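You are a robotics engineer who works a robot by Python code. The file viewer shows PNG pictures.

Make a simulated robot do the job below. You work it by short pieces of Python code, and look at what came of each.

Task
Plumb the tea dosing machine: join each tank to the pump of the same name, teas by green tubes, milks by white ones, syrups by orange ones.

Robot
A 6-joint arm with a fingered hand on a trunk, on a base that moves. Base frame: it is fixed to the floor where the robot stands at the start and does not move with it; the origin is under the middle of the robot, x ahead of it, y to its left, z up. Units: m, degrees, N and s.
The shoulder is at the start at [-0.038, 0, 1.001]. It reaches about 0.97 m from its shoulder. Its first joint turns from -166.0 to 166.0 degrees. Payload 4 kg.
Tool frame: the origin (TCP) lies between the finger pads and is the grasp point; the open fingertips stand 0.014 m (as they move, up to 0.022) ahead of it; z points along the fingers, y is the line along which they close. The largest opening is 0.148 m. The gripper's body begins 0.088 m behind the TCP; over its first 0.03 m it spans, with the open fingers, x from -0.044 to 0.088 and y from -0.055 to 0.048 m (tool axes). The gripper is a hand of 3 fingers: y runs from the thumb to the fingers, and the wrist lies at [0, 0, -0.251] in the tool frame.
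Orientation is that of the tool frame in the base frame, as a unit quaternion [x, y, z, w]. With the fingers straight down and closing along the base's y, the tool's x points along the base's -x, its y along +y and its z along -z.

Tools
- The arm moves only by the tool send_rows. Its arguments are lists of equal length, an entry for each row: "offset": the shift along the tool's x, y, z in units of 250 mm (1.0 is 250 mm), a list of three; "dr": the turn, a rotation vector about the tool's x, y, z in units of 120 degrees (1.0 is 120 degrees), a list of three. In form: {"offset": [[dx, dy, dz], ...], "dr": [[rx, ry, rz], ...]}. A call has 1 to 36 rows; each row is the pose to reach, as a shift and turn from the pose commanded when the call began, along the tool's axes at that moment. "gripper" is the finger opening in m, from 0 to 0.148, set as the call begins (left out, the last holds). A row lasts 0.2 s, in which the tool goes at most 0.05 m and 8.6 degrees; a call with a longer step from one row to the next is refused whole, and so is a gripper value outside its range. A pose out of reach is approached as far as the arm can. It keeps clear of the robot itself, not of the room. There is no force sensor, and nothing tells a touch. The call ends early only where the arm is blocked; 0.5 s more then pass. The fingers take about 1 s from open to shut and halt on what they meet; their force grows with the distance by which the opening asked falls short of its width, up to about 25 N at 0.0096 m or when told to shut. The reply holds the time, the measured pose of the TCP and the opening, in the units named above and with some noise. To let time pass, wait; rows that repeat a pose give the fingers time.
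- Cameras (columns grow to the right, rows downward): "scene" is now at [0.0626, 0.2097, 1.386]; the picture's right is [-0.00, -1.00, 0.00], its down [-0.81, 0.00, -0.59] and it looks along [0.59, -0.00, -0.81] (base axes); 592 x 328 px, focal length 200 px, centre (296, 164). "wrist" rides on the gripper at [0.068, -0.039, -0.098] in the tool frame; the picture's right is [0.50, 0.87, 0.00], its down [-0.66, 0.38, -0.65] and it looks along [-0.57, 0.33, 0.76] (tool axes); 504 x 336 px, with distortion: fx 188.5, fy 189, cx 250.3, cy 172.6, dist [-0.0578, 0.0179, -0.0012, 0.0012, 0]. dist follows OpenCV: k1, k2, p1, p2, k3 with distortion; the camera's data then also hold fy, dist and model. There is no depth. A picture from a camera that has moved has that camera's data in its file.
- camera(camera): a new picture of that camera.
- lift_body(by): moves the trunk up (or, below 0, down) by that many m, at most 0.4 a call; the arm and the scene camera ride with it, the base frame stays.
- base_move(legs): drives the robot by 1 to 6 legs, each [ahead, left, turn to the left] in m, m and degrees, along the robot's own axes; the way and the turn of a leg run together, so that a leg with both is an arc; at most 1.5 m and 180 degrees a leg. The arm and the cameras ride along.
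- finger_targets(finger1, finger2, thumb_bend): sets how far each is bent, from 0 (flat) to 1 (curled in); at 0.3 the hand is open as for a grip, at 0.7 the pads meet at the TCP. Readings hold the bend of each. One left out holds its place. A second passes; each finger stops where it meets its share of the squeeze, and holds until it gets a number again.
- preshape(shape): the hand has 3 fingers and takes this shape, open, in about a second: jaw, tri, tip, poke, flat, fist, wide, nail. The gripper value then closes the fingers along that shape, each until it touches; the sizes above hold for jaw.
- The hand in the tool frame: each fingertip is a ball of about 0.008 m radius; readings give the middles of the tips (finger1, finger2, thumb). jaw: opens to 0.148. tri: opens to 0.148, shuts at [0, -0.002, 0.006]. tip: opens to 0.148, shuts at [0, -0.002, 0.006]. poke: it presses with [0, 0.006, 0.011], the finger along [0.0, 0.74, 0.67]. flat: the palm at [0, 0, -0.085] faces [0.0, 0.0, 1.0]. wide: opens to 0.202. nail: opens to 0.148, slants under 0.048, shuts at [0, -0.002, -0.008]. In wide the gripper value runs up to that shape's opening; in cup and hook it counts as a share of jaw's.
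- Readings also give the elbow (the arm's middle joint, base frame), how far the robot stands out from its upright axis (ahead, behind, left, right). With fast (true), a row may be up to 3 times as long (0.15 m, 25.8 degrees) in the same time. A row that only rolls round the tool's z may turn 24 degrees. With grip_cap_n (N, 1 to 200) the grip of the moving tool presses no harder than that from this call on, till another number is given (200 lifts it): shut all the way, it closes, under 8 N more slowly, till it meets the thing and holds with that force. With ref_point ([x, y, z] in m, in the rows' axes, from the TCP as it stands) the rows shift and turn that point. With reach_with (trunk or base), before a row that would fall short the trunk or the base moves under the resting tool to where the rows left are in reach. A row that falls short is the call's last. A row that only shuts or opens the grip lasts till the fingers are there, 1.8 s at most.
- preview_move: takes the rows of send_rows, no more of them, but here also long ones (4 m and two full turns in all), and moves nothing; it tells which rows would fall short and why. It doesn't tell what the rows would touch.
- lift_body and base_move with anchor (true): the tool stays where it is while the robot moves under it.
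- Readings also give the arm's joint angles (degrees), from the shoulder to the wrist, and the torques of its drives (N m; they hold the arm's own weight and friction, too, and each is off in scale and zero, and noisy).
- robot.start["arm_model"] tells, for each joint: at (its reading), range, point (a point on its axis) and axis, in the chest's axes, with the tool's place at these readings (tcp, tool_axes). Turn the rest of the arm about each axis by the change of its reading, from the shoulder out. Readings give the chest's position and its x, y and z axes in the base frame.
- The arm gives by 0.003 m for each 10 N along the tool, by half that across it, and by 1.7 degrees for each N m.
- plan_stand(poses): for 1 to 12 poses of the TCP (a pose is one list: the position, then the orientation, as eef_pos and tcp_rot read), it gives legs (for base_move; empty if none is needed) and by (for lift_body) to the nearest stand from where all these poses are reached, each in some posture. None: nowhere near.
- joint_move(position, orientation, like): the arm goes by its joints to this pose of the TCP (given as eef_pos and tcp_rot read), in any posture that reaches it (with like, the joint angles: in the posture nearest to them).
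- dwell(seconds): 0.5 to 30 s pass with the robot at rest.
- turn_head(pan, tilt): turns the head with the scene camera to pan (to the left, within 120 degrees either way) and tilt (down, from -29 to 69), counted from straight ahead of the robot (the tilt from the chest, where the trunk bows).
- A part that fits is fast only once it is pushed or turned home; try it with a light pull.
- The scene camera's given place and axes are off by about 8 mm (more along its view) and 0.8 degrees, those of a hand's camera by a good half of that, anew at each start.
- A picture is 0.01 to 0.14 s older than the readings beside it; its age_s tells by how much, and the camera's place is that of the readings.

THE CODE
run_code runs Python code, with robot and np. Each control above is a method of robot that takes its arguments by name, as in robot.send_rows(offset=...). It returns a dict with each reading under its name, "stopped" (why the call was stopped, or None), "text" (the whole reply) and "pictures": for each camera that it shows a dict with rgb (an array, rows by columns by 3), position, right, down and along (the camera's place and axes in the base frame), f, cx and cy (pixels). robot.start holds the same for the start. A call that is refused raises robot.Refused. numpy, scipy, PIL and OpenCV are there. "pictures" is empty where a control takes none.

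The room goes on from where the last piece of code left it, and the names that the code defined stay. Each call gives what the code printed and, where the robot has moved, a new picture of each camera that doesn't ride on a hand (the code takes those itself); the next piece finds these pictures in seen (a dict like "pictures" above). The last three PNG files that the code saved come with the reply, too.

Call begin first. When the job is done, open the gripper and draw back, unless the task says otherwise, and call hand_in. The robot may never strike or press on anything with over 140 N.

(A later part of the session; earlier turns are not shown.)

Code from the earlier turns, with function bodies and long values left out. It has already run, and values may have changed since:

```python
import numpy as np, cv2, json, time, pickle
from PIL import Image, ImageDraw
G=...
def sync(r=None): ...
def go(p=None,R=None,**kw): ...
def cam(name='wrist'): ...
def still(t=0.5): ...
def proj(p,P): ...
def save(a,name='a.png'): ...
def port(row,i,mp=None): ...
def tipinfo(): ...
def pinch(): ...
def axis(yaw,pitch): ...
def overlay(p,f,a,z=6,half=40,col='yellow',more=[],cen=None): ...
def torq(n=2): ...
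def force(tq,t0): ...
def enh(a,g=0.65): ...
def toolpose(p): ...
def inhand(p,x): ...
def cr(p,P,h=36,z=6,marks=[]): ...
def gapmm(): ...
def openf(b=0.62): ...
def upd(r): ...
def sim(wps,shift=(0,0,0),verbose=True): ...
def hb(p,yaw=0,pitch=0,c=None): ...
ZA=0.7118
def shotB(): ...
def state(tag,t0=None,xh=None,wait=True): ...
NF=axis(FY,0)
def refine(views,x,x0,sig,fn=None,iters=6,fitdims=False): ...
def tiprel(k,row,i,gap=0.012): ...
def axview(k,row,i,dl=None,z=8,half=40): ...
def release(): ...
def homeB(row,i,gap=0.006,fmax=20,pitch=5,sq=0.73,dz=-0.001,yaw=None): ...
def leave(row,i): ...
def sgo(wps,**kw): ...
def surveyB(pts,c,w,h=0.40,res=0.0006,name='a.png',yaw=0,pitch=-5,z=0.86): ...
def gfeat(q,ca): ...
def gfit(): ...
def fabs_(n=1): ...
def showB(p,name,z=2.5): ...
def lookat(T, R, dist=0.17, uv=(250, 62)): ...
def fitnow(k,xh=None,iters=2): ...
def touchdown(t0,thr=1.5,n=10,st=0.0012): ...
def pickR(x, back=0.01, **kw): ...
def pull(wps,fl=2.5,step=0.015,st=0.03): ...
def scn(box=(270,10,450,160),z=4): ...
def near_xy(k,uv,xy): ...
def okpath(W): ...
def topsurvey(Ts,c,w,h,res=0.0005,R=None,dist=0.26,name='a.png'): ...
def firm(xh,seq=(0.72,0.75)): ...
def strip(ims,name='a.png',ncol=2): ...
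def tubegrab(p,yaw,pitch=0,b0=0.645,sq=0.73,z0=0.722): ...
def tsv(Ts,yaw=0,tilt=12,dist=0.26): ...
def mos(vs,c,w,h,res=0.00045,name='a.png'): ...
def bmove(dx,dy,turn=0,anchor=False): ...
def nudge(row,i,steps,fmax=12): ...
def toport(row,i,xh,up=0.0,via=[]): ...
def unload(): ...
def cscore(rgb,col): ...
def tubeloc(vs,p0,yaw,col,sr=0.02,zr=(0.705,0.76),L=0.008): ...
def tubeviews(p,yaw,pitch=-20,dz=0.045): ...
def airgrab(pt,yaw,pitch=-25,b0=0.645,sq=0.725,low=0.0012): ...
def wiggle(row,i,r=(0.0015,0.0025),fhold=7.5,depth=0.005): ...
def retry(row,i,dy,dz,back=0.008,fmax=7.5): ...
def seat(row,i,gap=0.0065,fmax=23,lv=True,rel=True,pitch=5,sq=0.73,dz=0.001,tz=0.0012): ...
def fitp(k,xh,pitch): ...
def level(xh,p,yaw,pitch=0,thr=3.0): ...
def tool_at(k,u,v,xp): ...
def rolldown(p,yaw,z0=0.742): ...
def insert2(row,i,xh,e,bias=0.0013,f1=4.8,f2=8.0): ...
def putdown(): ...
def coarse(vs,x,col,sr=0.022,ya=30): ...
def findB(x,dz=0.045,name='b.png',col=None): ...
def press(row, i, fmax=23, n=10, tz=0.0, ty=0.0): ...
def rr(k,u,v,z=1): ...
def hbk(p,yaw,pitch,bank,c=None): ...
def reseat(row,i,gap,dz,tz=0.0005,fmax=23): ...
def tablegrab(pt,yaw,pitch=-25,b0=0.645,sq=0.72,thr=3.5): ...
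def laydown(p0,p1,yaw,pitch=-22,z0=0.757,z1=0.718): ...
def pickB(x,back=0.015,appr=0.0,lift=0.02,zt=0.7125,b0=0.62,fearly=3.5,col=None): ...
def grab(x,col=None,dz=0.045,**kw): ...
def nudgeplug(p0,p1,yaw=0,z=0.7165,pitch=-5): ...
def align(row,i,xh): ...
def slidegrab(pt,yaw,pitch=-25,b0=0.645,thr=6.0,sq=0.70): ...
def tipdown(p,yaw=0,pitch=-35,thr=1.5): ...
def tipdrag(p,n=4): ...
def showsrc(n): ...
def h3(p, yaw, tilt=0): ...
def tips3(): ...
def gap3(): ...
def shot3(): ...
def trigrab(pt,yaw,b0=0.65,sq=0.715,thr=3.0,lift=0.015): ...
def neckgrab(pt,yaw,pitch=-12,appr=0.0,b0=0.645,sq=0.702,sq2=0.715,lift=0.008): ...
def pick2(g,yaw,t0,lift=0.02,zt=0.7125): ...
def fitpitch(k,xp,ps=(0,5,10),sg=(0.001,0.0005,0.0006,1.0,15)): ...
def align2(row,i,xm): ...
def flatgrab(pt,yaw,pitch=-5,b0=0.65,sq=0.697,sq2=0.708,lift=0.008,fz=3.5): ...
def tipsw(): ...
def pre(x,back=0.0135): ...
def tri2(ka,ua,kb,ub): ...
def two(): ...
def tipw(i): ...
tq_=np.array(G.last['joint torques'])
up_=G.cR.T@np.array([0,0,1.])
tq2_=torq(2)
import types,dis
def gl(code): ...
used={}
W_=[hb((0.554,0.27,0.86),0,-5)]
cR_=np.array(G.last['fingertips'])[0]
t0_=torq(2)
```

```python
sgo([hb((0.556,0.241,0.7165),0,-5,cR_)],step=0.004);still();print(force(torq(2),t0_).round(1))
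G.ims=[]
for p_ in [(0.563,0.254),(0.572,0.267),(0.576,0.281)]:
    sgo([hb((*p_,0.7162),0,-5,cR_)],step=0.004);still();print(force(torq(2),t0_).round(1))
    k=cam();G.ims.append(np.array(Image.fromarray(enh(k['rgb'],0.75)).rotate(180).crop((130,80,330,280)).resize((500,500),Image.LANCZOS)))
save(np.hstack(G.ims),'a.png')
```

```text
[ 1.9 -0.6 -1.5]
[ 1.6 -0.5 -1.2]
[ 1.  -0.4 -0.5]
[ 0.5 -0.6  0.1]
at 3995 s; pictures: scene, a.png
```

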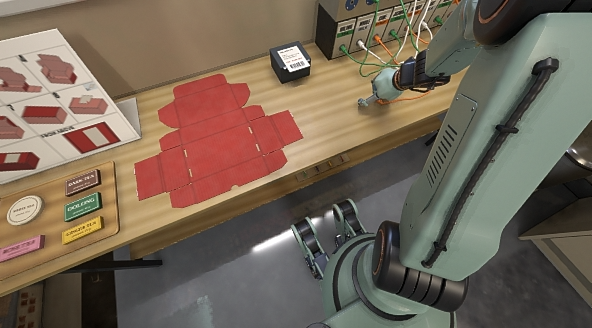

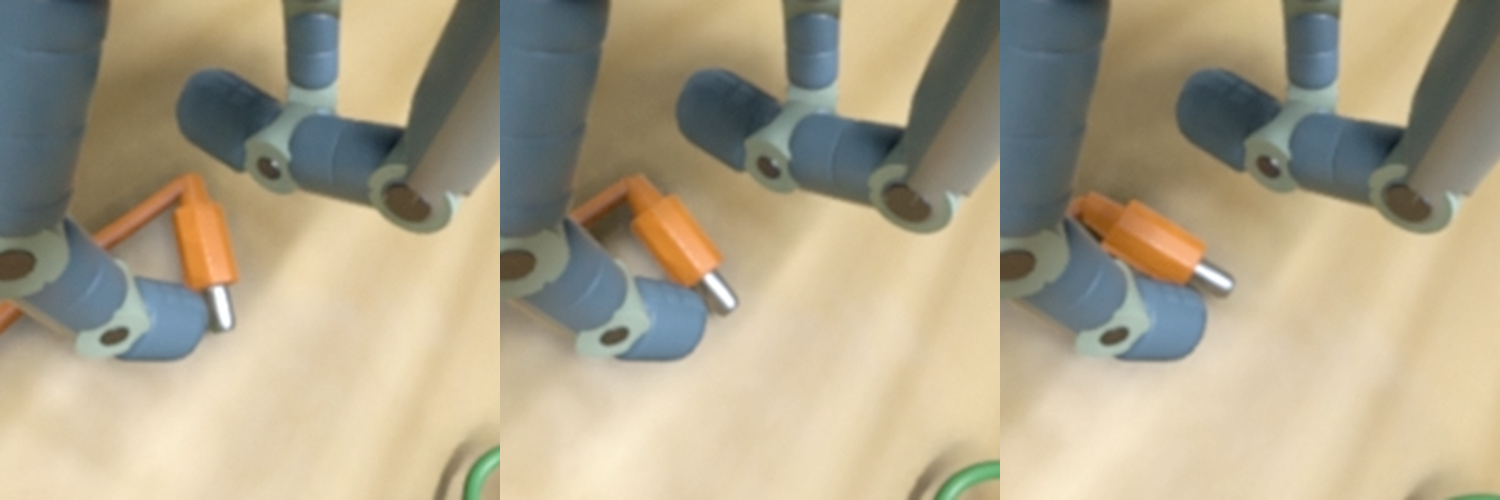

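```python
sgo([hb((0.576,0.275,0.7175),0,-5,cR_),hb((0.574,0.274,0.76),0,-5,cR_)],step=0.008);openf(0.62)
x=findB(np.array([0.562,0.292,ZA,20,0.]),0.05,col='o')
showB(G.hv[0],'a.png',2)
```

```text
coarse [7.732632e+02 5.718000e-01 2.941000e-01 1.500000e+01]
plug [ 0.5704  0.2943  0.7111 11.3426 -0.2482] 1.3
at 4000 s; pictures: scene, b.png, a.png
```

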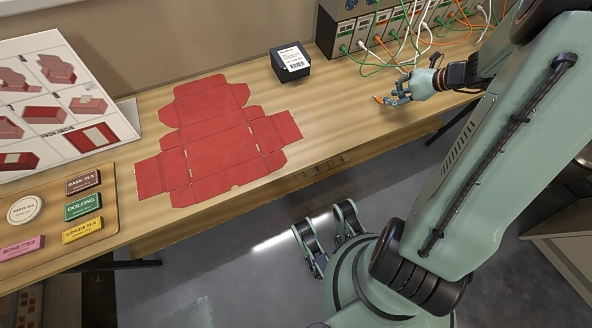

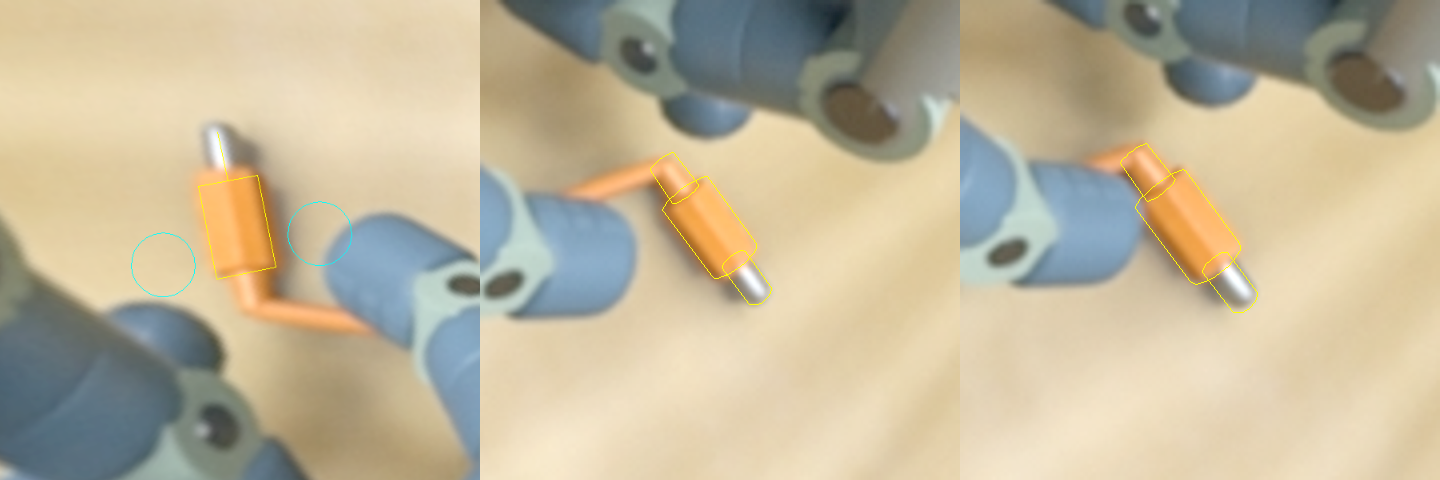

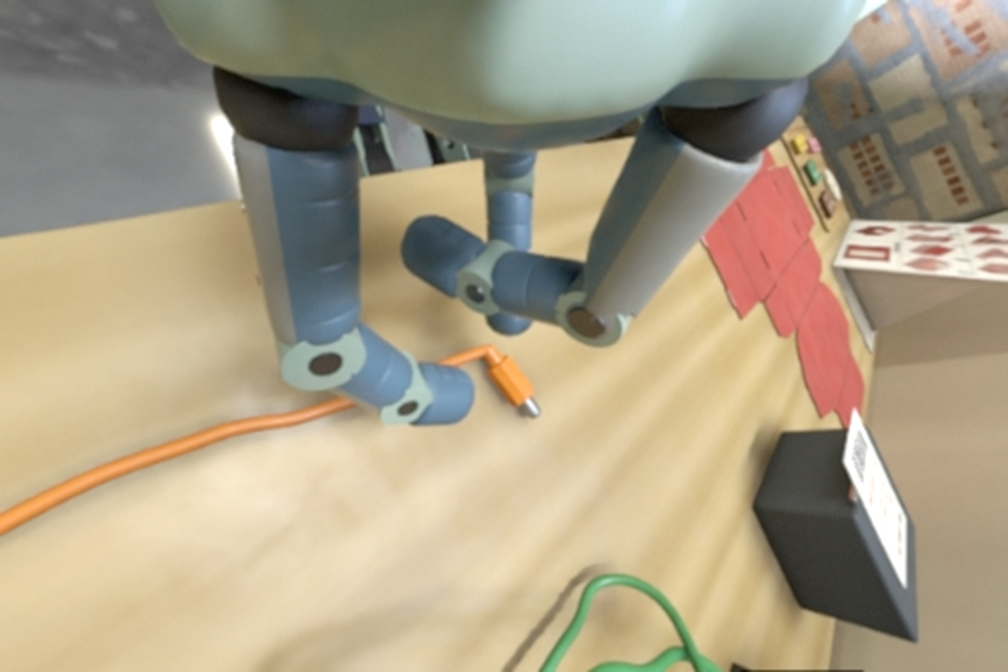

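```python
x2=pre(x)
```

```text
[ 0.8 -0.4 -0.8]
[ 0.5704  0.2943  0.7111 11.3426 -0.2482] [ 0.57    0.2941  0.7111 10.4318 -0.5494]
at 4005 s; pictures: scene, a.png
```

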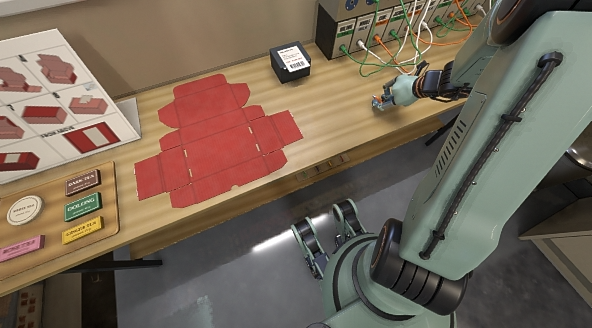

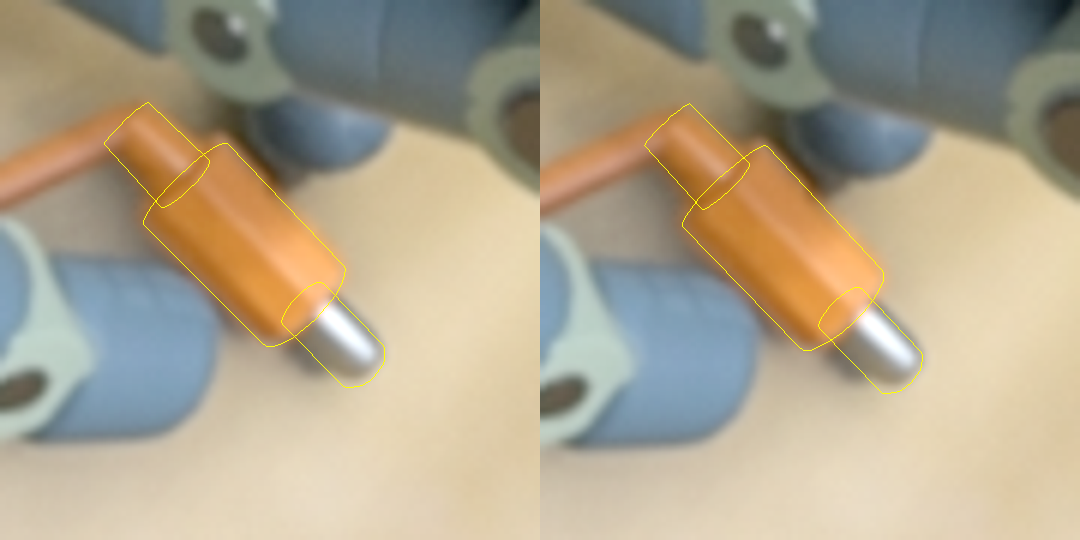

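```python
yaw=x2[3];g=x2[:3]-0.0130*axis(yaw,0);g[2]=0.7205;sgo([hb(g,yaw)],step=0.004)
xh=pick2(g,yaw,G.t0);xh=firm(xh,(0.75,));print(xh)
```

```text
down 0.7136 [0.5579 0.288  0.7138] [0.3 0.1 4.1]
shut 10.8 [0.5621 0.2891 0.7141] [-0.8 -1.6  5. ]
shut 9.1 [0.5628 0.2916 0.7141] [ 1.9 -0.6 -0.2]
up plug [15.5  1.5  1.8] [ 0.1 -4. ] tips [2.2 0.4 3.1] rel z -1.4 gap 9.8 [ 0.7 -0.4 -0.6] cost 1.11
sq 0.75 plug [16.3  1.4  3.5] [ 1.  -2.3] tips [3.  0.3 5.5] rel z -1.9 gap 8.7  cost 1.07
r [12.1 13.  28. ] z [  6.2   7.3 -39.5] gap 8.7 mid [-0.3  2.2  6.8] bend [0.68, 0.67, 1.0]
[ 1.62733402e-02  1.38775271e-03  3.52091327e-03  1.03318466e+00
 -2.32050607e+00]
at 4018 s; pictures: scene, a.png
```

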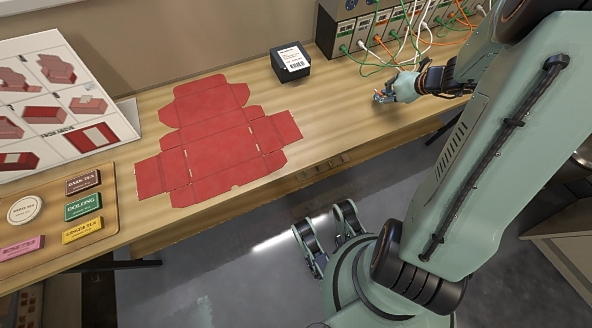

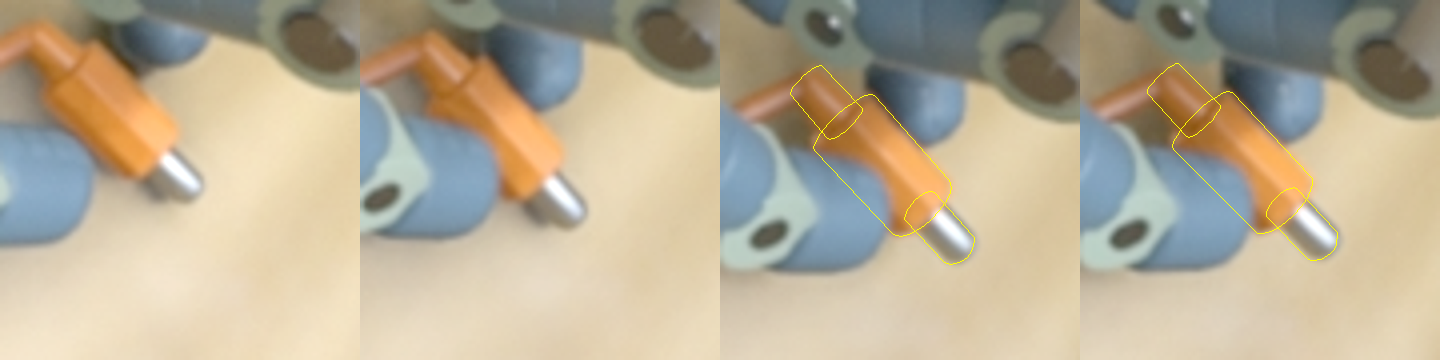

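```python
xp_=xh.copy();G.ims=[]
for p_,yw_ in [((0.575,0.29,0.78),8),((0.60,0.29,0.84),4),((0.64,0.30,0.885),0)]:
    sgo([hb(p_,yw_,0)],step=0.012);still();xh=state('at %s'%(p_,),None,xh)
save(np.hstack(G.ims),'a.png');save(scn((300,0,460,130),5),'b.png');showB(cam(),'c.png',2)
```

```text
at (0.575, 0.29, 0.78) plug [16.4  1.2  3.4] [ 2.5 -2.5] tips [3.  0.3 5.5] rel z -2.1 gap 8.7  cost 1.24
at (0.6, 0.29, 0.84) plug [16.1  1.   3.4] [ 2.7 -0.8] tips [3.  0.3 5.5] rel z -2.0 gap 8.7  cost 1.37
at (0.64, 0.3, 0.885) plug [15.9  0.8  2.8] [4.8 1.1] tips [2.4 0.3 5.1] rel z -2.3 gap 8.8  cost 1.23
at 4027 s; pictures: scene, a.png, b.png, c.png
```

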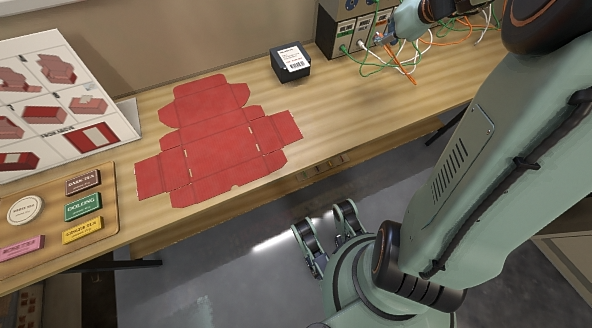

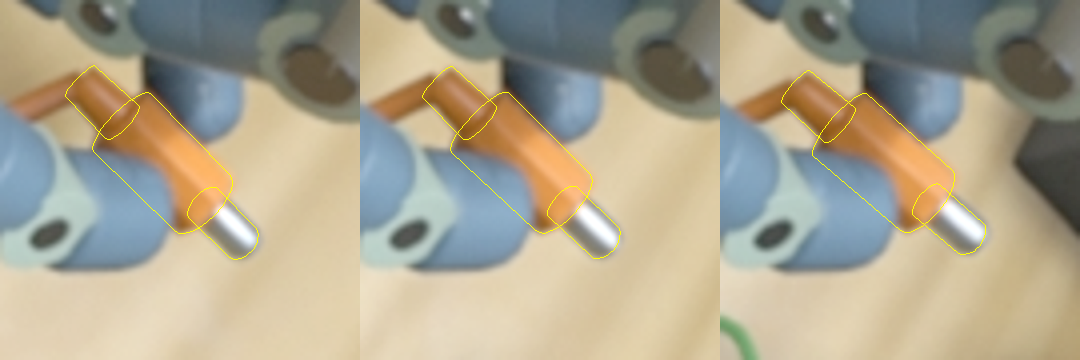

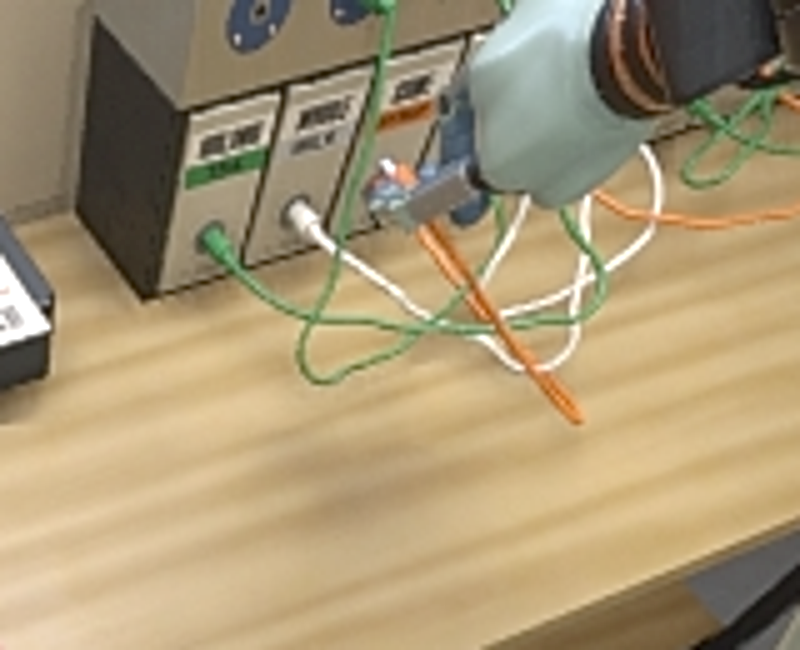

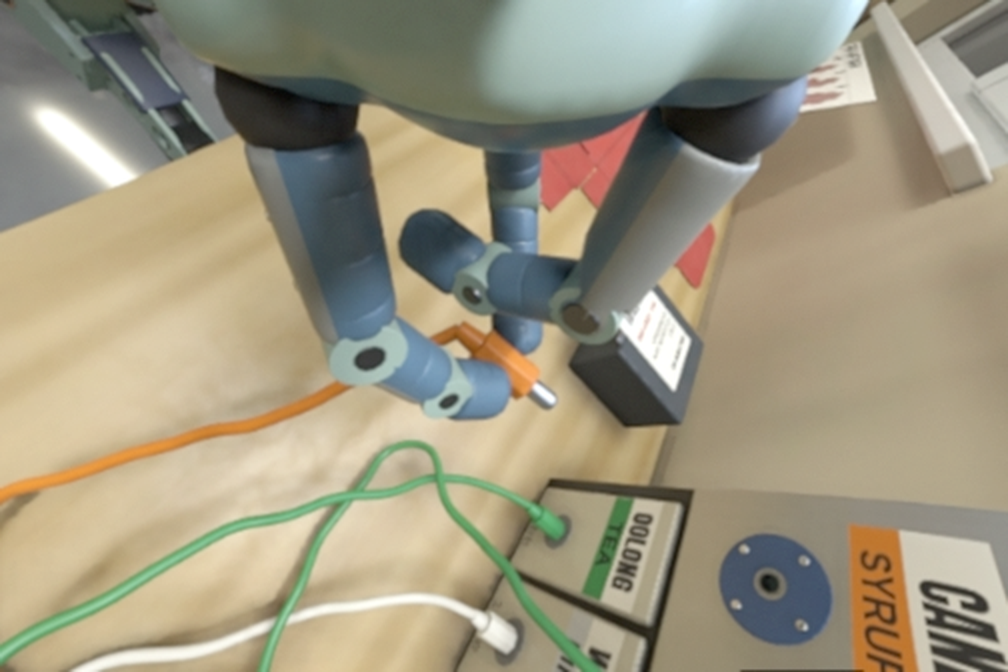

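```python
G.ims=[]
for p_,yw_ in [((0.68,0.305,0.90),0),((0.715,0.309,0.908),0),((0.745,0.309,0.912),0)]:
    sgo([hb(p_,yw_,0)],step=0.008);still();xh=state('at %s'%(p_,),None,xh)
save(np.hstack(G.ims),'a.png');save(scn((300,0,460,130),5),'b.png');showB(cam(),'c.png',2)
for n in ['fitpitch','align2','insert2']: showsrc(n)
```

```text
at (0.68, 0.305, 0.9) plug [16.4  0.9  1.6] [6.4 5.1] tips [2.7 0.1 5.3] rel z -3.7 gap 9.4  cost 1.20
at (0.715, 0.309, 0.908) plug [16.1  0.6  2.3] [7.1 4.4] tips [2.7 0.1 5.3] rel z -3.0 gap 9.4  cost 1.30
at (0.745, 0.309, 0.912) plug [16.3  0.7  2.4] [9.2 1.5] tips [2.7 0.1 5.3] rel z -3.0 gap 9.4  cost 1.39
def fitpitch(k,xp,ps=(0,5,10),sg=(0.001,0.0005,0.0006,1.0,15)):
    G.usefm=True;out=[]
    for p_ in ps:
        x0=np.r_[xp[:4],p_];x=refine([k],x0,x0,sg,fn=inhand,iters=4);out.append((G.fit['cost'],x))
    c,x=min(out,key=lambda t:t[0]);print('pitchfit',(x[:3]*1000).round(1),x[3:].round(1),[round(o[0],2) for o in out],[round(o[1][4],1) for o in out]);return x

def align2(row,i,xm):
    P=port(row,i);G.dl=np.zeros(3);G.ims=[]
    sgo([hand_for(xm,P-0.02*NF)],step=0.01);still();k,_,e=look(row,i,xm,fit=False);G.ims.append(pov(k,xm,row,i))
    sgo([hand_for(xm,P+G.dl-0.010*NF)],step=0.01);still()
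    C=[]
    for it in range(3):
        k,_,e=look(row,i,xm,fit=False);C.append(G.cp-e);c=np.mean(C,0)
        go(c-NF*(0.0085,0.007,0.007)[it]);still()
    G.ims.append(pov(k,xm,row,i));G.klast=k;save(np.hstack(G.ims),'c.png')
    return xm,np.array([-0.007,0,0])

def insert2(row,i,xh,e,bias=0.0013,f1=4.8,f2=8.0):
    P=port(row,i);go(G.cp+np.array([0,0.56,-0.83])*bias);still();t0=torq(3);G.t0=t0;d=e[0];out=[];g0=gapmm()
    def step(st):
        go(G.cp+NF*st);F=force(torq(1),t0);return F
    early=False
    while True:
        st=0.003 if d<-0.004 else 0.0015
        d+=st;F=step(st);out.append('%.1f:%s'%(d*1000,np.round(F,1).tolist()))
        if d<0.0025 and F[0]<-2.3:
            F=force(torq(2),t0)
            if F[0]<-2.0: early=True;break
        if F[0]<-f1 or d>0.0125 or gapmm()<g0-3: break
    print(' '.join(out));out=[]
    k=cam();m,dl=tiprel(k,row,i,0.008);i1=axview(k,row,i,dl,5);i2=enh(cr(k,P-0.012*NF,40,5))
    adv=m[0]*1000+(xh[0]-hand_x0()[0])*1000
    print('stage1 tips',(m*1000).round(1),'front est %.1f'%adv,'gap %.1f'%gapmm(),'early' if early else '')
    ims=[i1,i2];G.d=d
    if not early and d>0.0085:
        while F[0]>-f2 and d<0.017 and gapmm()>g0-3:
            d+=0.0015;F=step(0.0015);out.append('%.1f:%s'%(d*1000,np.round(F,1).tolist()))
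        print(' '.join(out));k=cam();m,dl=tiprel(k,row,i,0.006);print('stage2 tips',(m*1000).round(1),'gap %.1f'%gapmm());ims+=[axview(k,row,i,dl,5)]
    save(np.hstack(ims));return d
at 4037 s; pictures: scene, a.png, b.png, c.png
```

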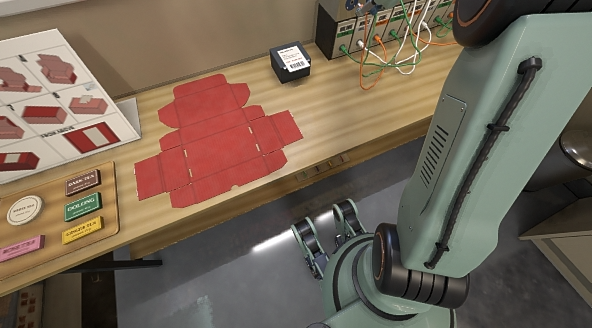

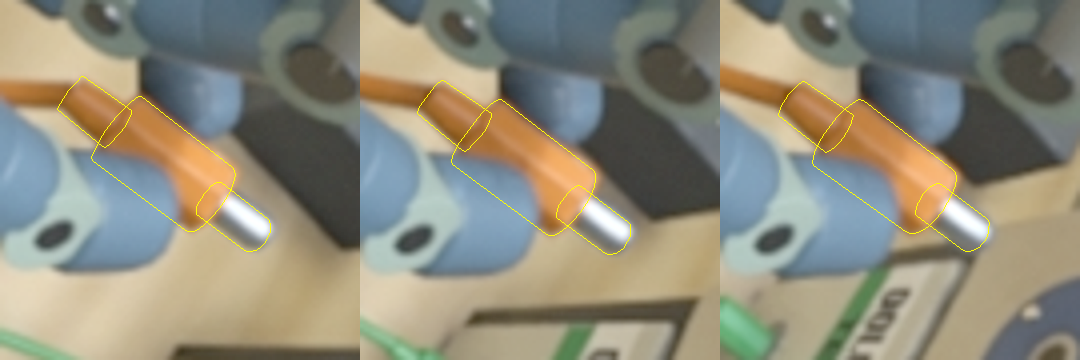

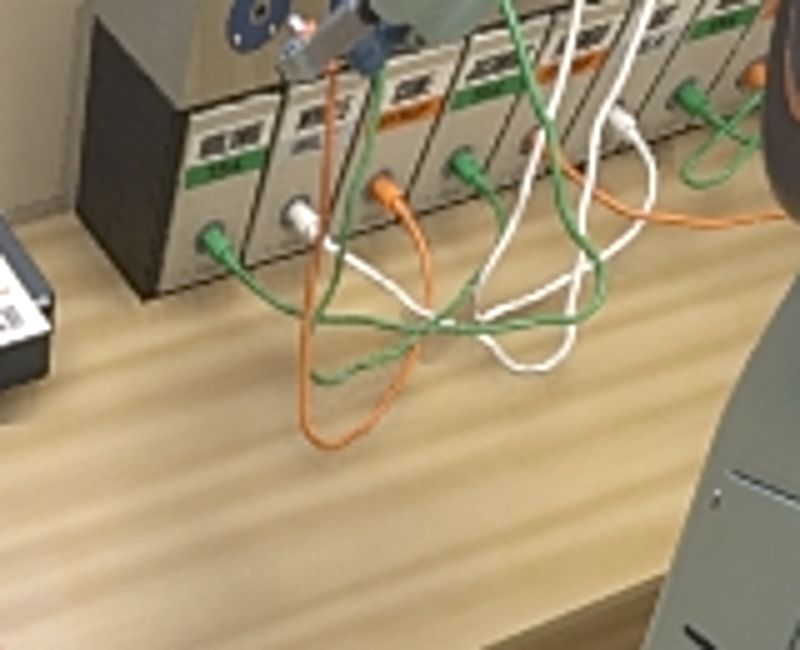

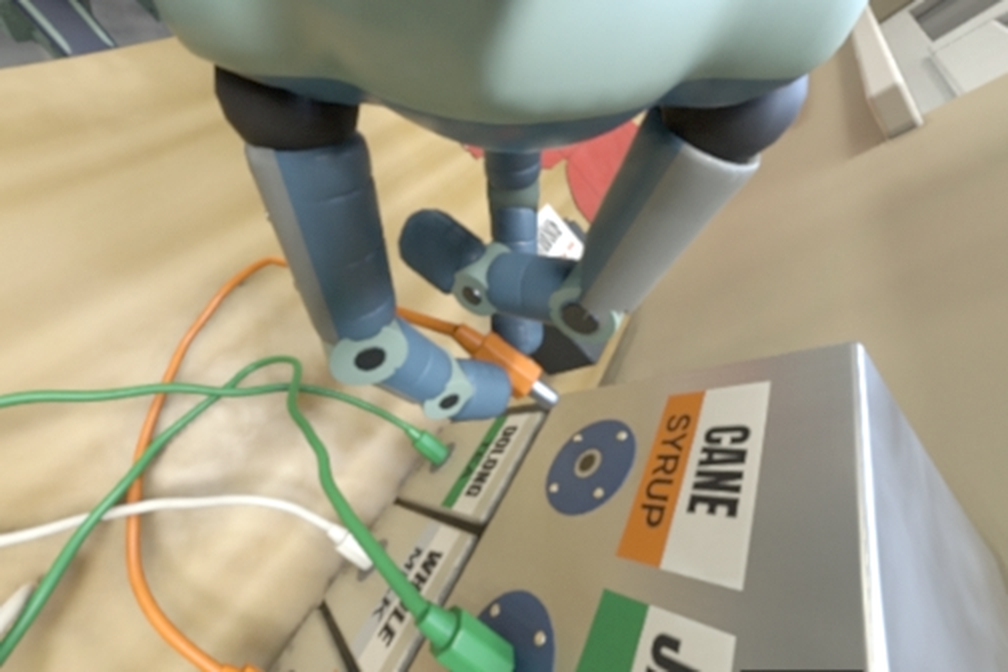

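```python
k=cam();xq_=np.array([0.0163,0.0012,0.0034,2.5,0.])
xc=fitpitch(k,xq_,ps=(1,8),sg=(0.001,0.0004,0.0004,0.3,15))
xd_=fitpitch(k,np.array([0.0163,0.0008,0.0026,4.0,0.]),ps=(1,8),sg=(0.001,0.001,0.001,3,15))
def ovl(k,v):
    p,a=inhand(v,k) if False else (None,None)
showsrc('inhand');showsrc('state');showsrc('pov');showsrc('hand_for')
```

```text
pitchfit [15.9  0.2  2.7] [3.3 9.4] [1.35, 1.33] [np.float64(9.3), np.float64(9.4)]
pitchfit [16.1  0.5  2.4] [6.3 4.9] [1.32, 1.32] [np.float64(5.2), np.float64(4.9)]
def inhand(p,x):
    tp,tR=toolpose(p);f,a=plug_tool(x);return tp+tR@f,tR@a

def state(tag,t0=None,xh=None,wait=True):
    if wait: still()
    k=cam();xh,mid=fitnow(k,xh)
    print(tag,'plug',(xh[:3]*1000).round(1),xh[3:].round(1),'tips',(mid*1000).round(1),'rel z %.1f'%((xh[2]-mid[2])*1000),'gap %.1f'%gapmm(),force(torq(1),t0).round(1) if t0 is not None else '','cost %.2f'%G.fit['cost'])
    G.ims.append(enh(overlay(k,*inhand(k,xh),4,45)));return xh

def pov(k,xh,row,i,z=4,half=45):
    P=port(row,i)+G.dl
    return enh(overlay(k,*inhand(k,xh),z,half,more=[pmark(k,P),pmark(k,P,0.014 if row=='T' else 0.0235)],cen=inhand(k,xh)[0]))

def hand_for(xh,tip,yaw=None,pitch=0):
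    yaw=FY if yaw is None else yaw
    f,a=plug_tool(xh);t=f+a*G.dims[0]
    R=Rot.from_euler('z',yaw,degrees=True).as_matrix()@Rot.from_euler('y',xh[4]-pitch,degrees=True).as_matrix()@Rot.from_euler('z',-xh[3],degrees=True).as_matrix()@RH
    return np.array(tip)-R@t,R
at 4037 s; pictures: none, as the robot has not moved
```

```python
xh,e=align2('P',1,xc)
k=cam();xc2=fitpitch(k,xc,ps=(8,),sg=(0.001,0.0004,0.0004,0.3,15));print(G.dl)
```

```text
hand [15.9  0.2  2.7] [3.3 9.4] port ([0.5, -0.5], 0.9, 1.0) tip-port [-19.8  -1.5  -1.2] axis [0.9 0.1] gap 9.4
 hand [15.9  0.2  2.7] [3.3 9.4] port ([-0.7, 1.6], 0.87, 0.94) tip-port [-9.6 -1.1 -2.3] axis [0.9 0. ] gap 9.4
 hand [15.9  0.2  2.7] [3.3 9.4] port ([0.2, 1.7], 0.87, 0.9) tip-port [-8.  -0.5 -0.6] axis [0.8 0.2] gap 9.4
 hand [15.9  0.2  2.7] [3.3 9.4] port ([1.1, -0.2], 0.86, 0.89) tip-port [-7.6 -0.7  0.9] axis [0.9 0.1] gap 9.4
pitchfit [15.8  0.4  2.7] [ 3.9 10.5] [1.07] [np.float64(10.5)]
[ 0.          0.00112378 -0.00015818]
at 4042 s; pictures: scene, c.png
```

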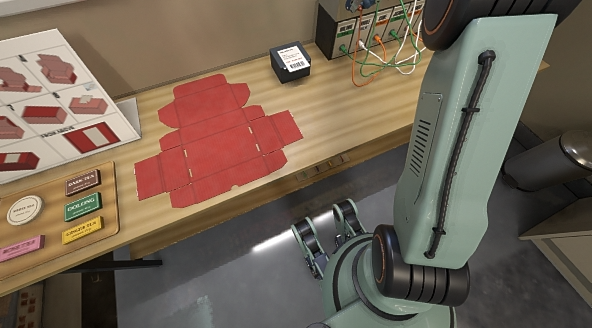

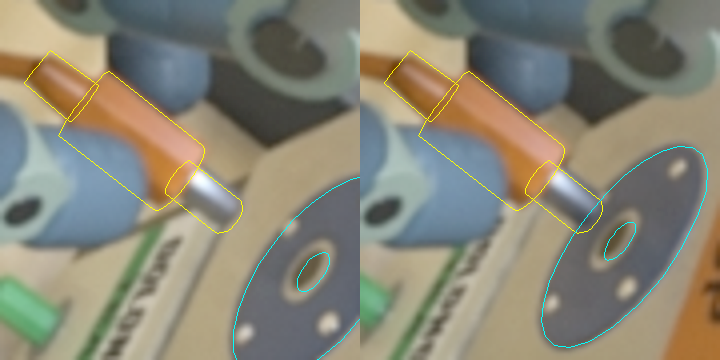

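```python
go(G.cp+[0,0,-0.0009]);d_=insert2('P',1,xh,e,bias=0.0009,f2=7.0)
```

```text
-4.0:[0.3, 0.1, -0.6] -2.5:[0.1, 0.0, 0.3] -1.0:[0.3, -0.1, -0.5] 0.5:[0.2, 0.1, -0.8] 2.0:[-0.1, 0.0, -0.4] 3.5:[-1.0, -0.2, -0.7] 5.0:[-1.1, 0.0, -0.9]
stage1 tips [-22.4   1.4   0.2] front est -8.5 gap 5.5
at 4048 s; pictures: scene, a.png
```

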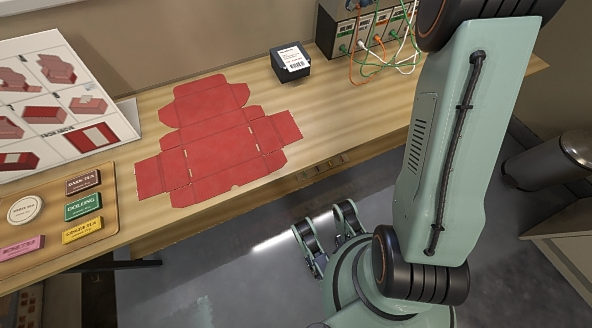

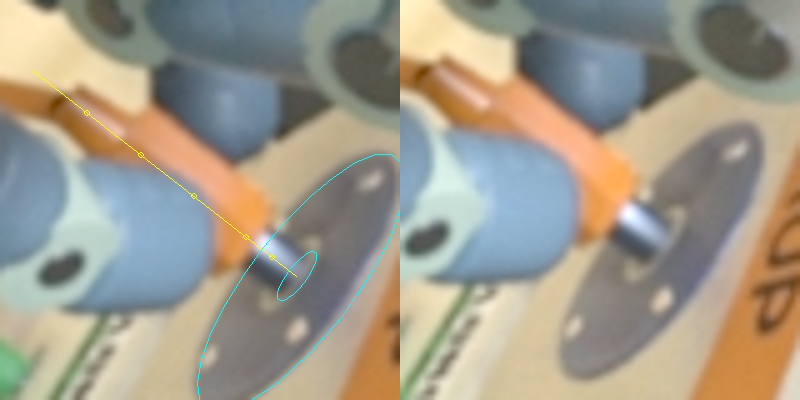

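```python
still();print(tipinfo(),force(torq(3),G.t0).round(1));k=cam()
save(enh(cr(k,port('P',1)-0.02*NF,55,8)),'a.png');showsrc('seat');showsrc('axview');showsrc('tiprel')
```

```text
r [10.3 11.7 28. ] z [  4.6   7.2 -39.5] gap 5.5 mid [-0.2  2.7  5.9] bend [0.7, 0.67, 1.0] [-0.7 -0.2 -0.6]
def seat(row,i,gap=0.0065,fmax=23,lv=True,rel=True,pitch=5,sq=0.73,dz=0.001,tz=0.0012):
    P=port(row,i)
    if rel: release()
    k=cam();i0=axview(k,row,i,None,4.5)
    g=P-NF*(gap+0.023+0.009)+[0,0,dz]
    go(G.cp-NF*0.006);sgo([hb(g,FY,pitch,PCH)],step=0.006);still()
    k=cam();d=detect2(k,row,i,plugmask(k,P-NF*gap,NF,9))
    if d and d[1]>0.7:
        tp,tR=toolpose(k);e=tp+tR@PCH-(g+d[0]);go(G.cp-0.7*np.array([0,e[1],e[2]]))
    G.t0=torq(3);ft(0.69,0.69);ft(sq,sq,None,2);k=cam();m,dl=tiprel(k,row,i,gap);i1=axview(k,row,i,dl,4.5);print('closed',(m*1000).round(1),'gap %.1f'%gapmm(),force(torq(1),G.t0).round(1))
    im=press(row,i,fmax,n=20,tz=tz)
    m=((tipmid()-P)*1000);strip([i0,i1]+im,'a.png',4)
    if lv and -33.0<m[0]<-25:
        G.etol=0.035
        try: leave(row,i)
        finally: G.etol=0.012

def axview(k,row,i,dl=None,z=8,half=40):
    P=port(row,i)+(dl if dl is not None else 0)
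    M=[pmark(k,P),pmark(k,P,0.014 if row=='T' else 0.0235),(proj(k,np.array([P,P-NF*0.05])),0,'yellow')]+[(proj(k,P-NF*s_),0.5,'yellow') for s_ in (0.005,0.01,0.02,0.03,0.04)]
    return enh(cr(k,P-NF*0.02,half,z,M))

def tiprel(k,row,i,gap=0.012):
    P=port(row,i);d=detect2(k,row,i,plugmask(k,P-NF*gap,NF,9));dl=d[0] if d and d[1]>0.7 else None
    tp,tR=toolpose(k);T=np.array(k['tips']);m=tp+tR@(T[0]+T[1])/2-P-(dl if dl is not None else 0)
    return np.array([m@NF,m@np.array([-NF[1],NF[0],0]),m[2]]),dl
at 4054 s; pictures: scene, a.png
```

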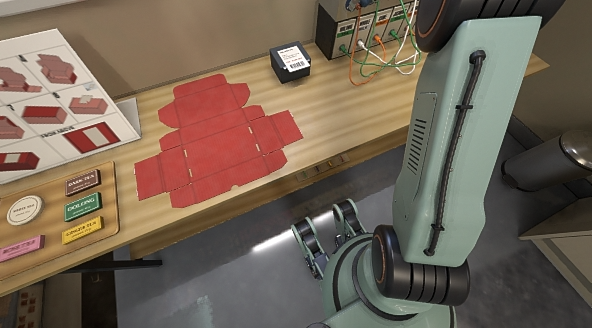

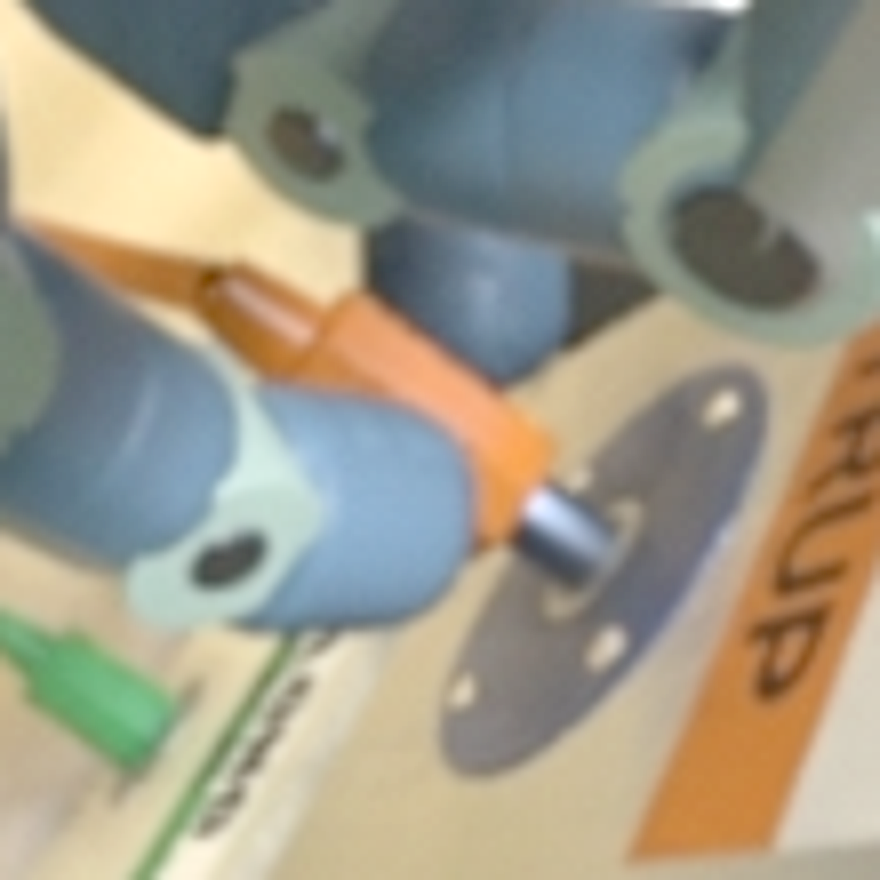

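```python
Pp_=port('P',1);m_,dl_=tiprel(k,'P',1,0.008);print(m_*1000,dl_,G.dl)
tp_,tR_=toolpose(k)
for j in range(2): print(((tp_+tR_@np.array(k['tips'])[j]-Pp_-dl_)*1000).round(1))
print(G.dims)
for st in [(xc[3],xc[4]),(0,5),(-3,10),(3,0)]:
    x0_=np.r_[xc[0]-0.001,xc[1],xc[2]-0.001,st];xr_=refine([k],x0_,x0_,(0.002,0.002,0.002,6,8),fn=inhand,iters=5);f_,a_=inhand(k,xr_)
    print((xr_[:3]*1000).round(1),xr_[3:].round(1),round(G.fit['cost'],2),'front',((f_-Pp_-dl_)*1000).round(1),'tip',((f_+a_*G.dims[0]-Pp_-dl_)*1000).round(1),a_.round(3))
save(np.hstack([enh(overlay(k,*inhand(k,xr_),7,45)),cv2.resize(axview(k,'P',1,dl_,7,45),(630,630))]),'a.png')
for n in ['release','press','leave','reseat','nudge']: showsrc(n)
```

```text
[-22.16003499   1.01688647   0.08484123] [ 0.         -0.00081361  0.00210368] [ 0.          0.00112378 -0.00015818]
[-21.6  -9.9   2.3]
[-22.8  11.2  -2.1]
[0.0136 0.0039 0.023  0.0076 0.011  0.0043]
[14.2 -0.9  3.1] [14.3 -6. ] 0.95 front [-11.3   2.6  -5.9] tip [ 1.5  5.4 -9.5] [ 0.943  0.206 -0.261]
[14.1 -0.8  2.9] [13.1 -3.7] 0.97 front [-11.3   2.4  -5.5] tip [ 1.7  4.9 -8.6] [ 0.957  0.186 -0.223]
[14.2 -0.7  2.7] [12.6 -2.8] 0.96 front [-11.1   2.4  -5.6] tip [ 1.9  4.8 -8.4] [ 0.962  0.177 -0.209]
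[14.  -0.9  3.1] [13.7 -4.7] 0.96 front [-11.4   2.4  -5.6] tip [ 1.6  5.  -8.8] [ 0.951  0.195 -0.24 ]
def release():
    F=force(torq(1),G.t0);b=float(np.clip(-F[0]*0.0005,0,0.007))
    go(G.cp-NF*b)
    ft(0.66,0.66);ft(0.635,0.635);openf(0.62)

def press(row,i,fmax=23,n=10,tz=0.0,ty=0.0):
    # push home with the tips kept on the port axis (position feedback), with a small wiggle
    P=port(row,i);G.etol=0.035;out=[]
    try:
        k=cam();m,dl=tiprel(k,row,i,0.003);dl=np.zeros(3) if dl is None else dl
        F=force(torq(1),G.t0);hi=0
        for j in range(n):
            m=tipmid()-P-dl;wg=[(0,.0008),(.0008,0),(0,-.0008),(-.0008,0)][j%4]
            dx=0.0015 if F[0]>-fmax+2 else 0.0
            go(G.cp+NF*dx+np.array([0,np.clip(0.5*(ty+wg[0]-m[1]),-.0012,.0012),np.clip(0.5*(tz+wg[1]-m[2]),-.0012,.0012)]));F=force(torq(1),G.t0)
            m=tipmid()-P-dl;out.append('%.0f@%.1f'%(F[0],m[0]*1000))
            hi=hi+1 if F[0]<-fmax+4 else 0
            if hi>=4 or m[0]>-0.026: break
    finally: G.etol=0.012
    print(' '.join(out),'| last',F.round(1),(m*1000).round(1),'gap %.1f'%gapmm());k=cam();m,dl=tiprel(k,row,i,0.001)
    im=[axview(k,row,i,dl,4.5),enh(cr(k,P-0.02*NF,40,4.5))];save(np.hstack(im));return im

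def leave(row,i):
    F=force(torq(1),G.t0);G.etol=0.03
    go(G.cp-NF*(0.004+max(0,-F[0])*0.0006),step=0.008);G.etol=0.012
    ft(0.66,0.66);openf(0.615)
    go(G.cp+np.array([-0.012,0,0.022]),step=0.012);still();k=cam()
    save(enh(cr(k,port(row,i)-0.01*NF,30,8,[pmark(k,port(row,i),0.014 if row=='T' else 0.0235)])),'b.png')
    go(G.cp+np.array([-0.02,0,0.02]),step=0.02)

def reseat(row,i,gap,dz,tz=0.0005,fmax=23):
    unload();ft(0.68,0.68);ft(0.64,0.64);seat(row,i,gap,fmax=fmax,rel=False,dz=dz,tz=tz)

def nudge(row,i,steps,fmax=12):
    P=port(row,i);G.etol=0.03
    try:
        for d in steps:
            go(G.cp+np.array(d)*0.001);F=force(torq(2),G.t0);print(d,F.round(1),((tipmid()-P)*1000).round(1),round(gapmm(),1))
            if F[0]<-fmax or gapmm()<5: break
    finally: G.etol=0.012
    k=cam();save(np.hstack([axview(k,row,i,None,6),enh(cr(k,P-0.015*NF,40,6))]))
at 4054 s; pictures: a.png
```

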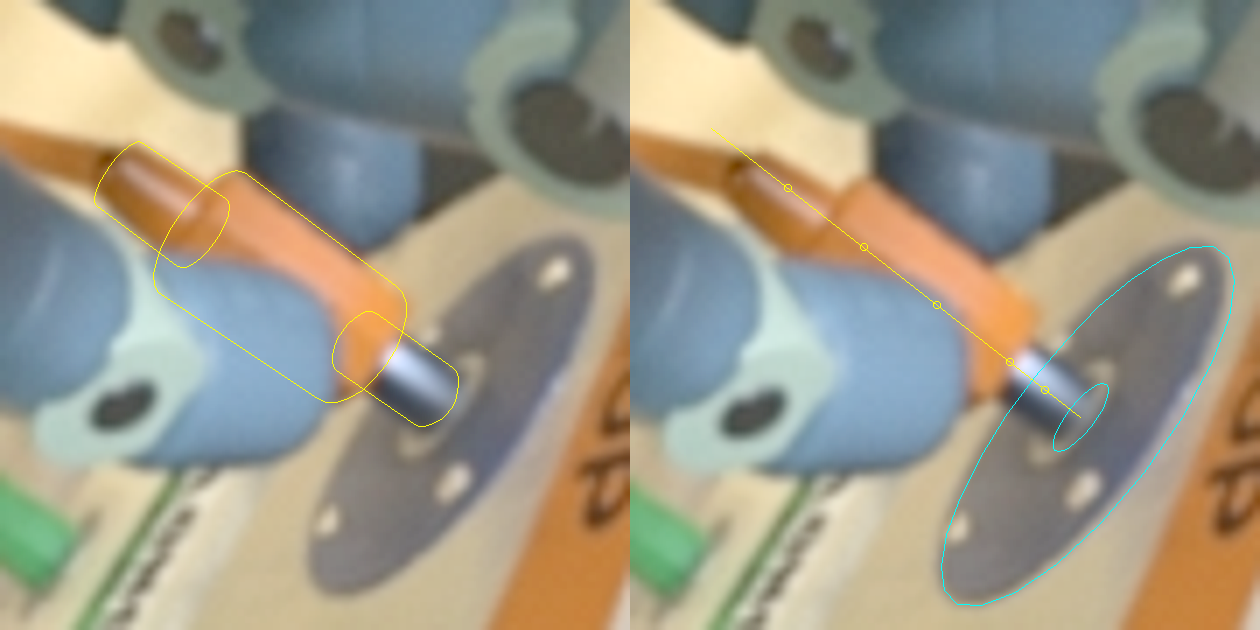

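```python
def tipov(k,z=7,half=45):
    tp_,tR_=toolpose(k);Tw=[tp_+tR_@np.array(t) for t in k['tips'][:2]];M=[]
    for t in Tw:
        d=t-np.array(k['position']) if 'position' in k else None
        M.append((proj(k,t),0.6,'red'))
    M.append((proj(k,np.array(Tw)),0,'red'));M.append((proj(k,np.mean(Tw,0)),0.6,'red'))
    return enh(cr(k,np.mean(Tw,0),half,z,M))
print(G.klast['tips'],k['tips'])
save(np.hstack([tipov(G.klast),tipov(k)]),'a.png')
```

```text
[[0.0125, 0.0011, 0.0062], [-0.0127, 0.0039, 0.0071], [0.0001, 0.028, -0.0395]] [[0.0103, 0.0007, 0.0046], [-0.0107, 0.0047, 0.0072], [0.0001, 0.028, -0.0395]]
at 4054 s; pictures: a.png
```

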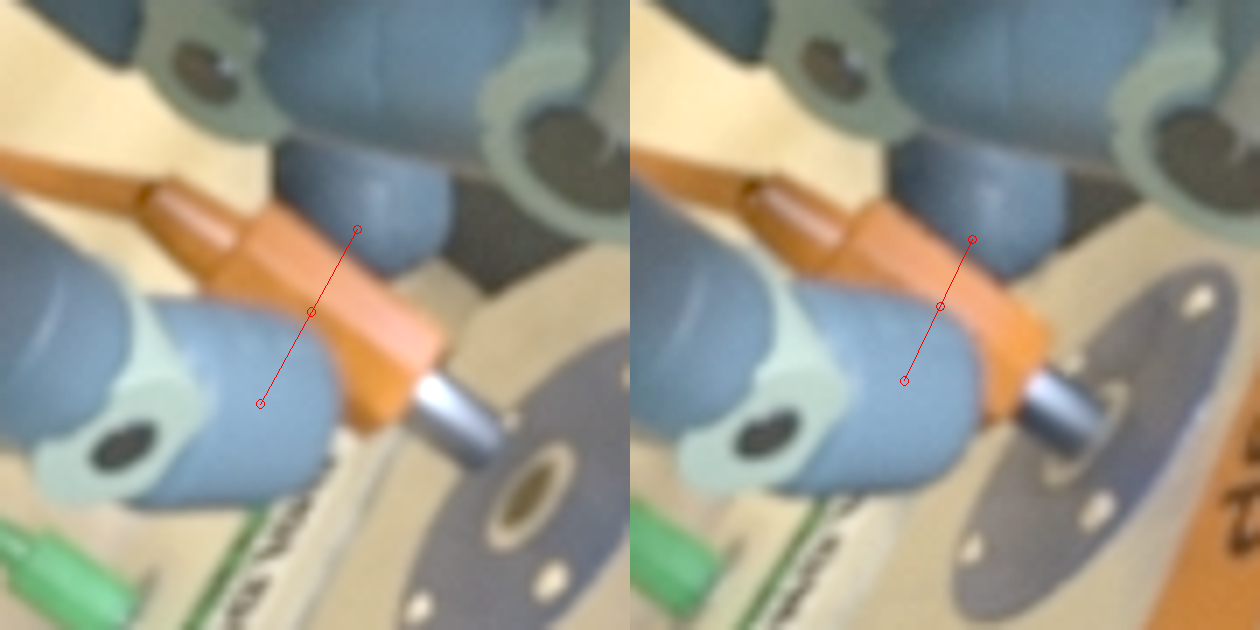

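```python
out_=[];d_=0.005
for j in range(8):
    go(G.cp+NF*0.0015);d_+=0.0015;F=force(torq(1),G.t0);out_.append('%.1f:%s g%.1f'%(d_*1000,np.round(F,1).tolist(),gapmm()))
    if F[0]<-7 or gapmm()<3.5: break
print('\n'.join(out_));k=cam();m_,dl_=tiprel(k,'P',1,0.006);print(m_*1000,dl_)
save(np.hstack([axview(k,'P',1,dl_,7,40),enh(cr(k,Pp_-0.015*NF,40,7))]),'a.png')
```

```text
6.5:[-0.8, -0.2, -0.9] g5.4
8.0:[-1.7, -0.5, -0.2] g5.4
9.5:[-2.9, -0.7, -1.4] g5.4
11.0:[-4.7, -0.4, -0.9] g5.5
12.5:[-4.4, -0.8, -0.7] g5.5
14.0:[-5.6, -0.4, -1.0] g5.5
15.5:[-6.8, -0.6, -0.5] g5.5
17.0:[-8.4, -0.4, -0.7] g5.7
[-15.39608301   1.1293713    1.61945861] None
at 4061 s; pictures: scene, a.png
```

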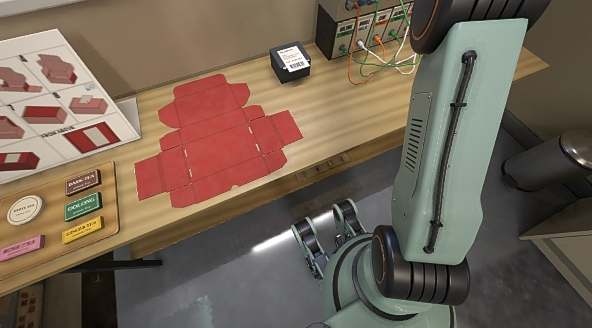

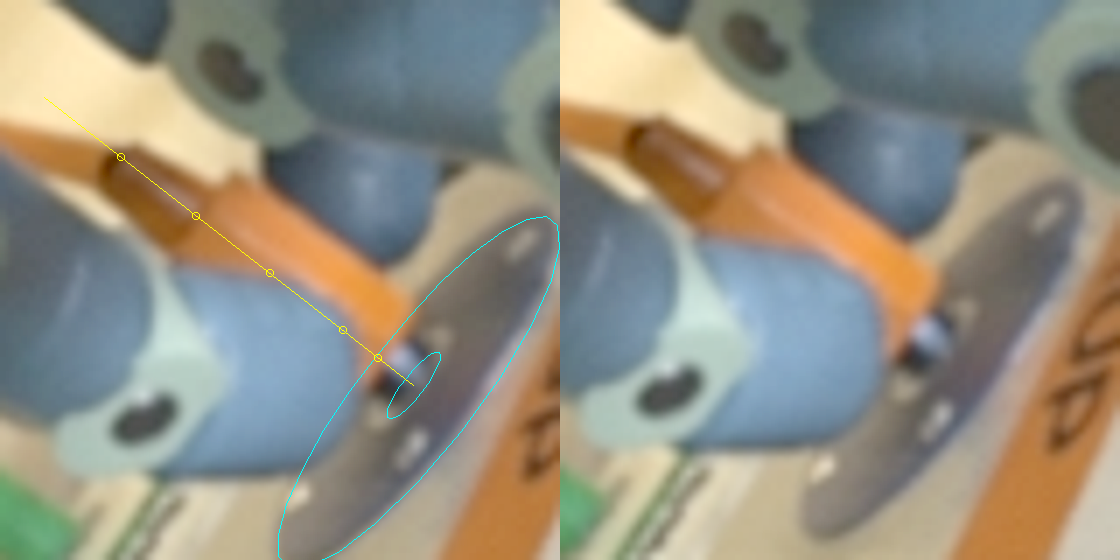

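```python
seat('P',1,0.0052,dz=-0.0012,tz=0.0005)
```

```text
closed [-36.8  -0.8  -0.5] gap 1.6 [-2.8  0.5 -3.4]
-4@-36.7 -7@-36.3 -9@-36.5 -11@-34.8 -14@-36.1 -15@-36.0 -18@-34.8 -15@-31.9 -15@-30.9 -17@-30.6 -19@-29.7 -22@-30.5 -22@-30.3 -21@-30.5 -22@-29.4 | last [-22.4  -4.8  -2.7] [-29.4   1.1  -2. ] gap 2.2
at 4084 s; pictures: scene, a.png, b.png
```

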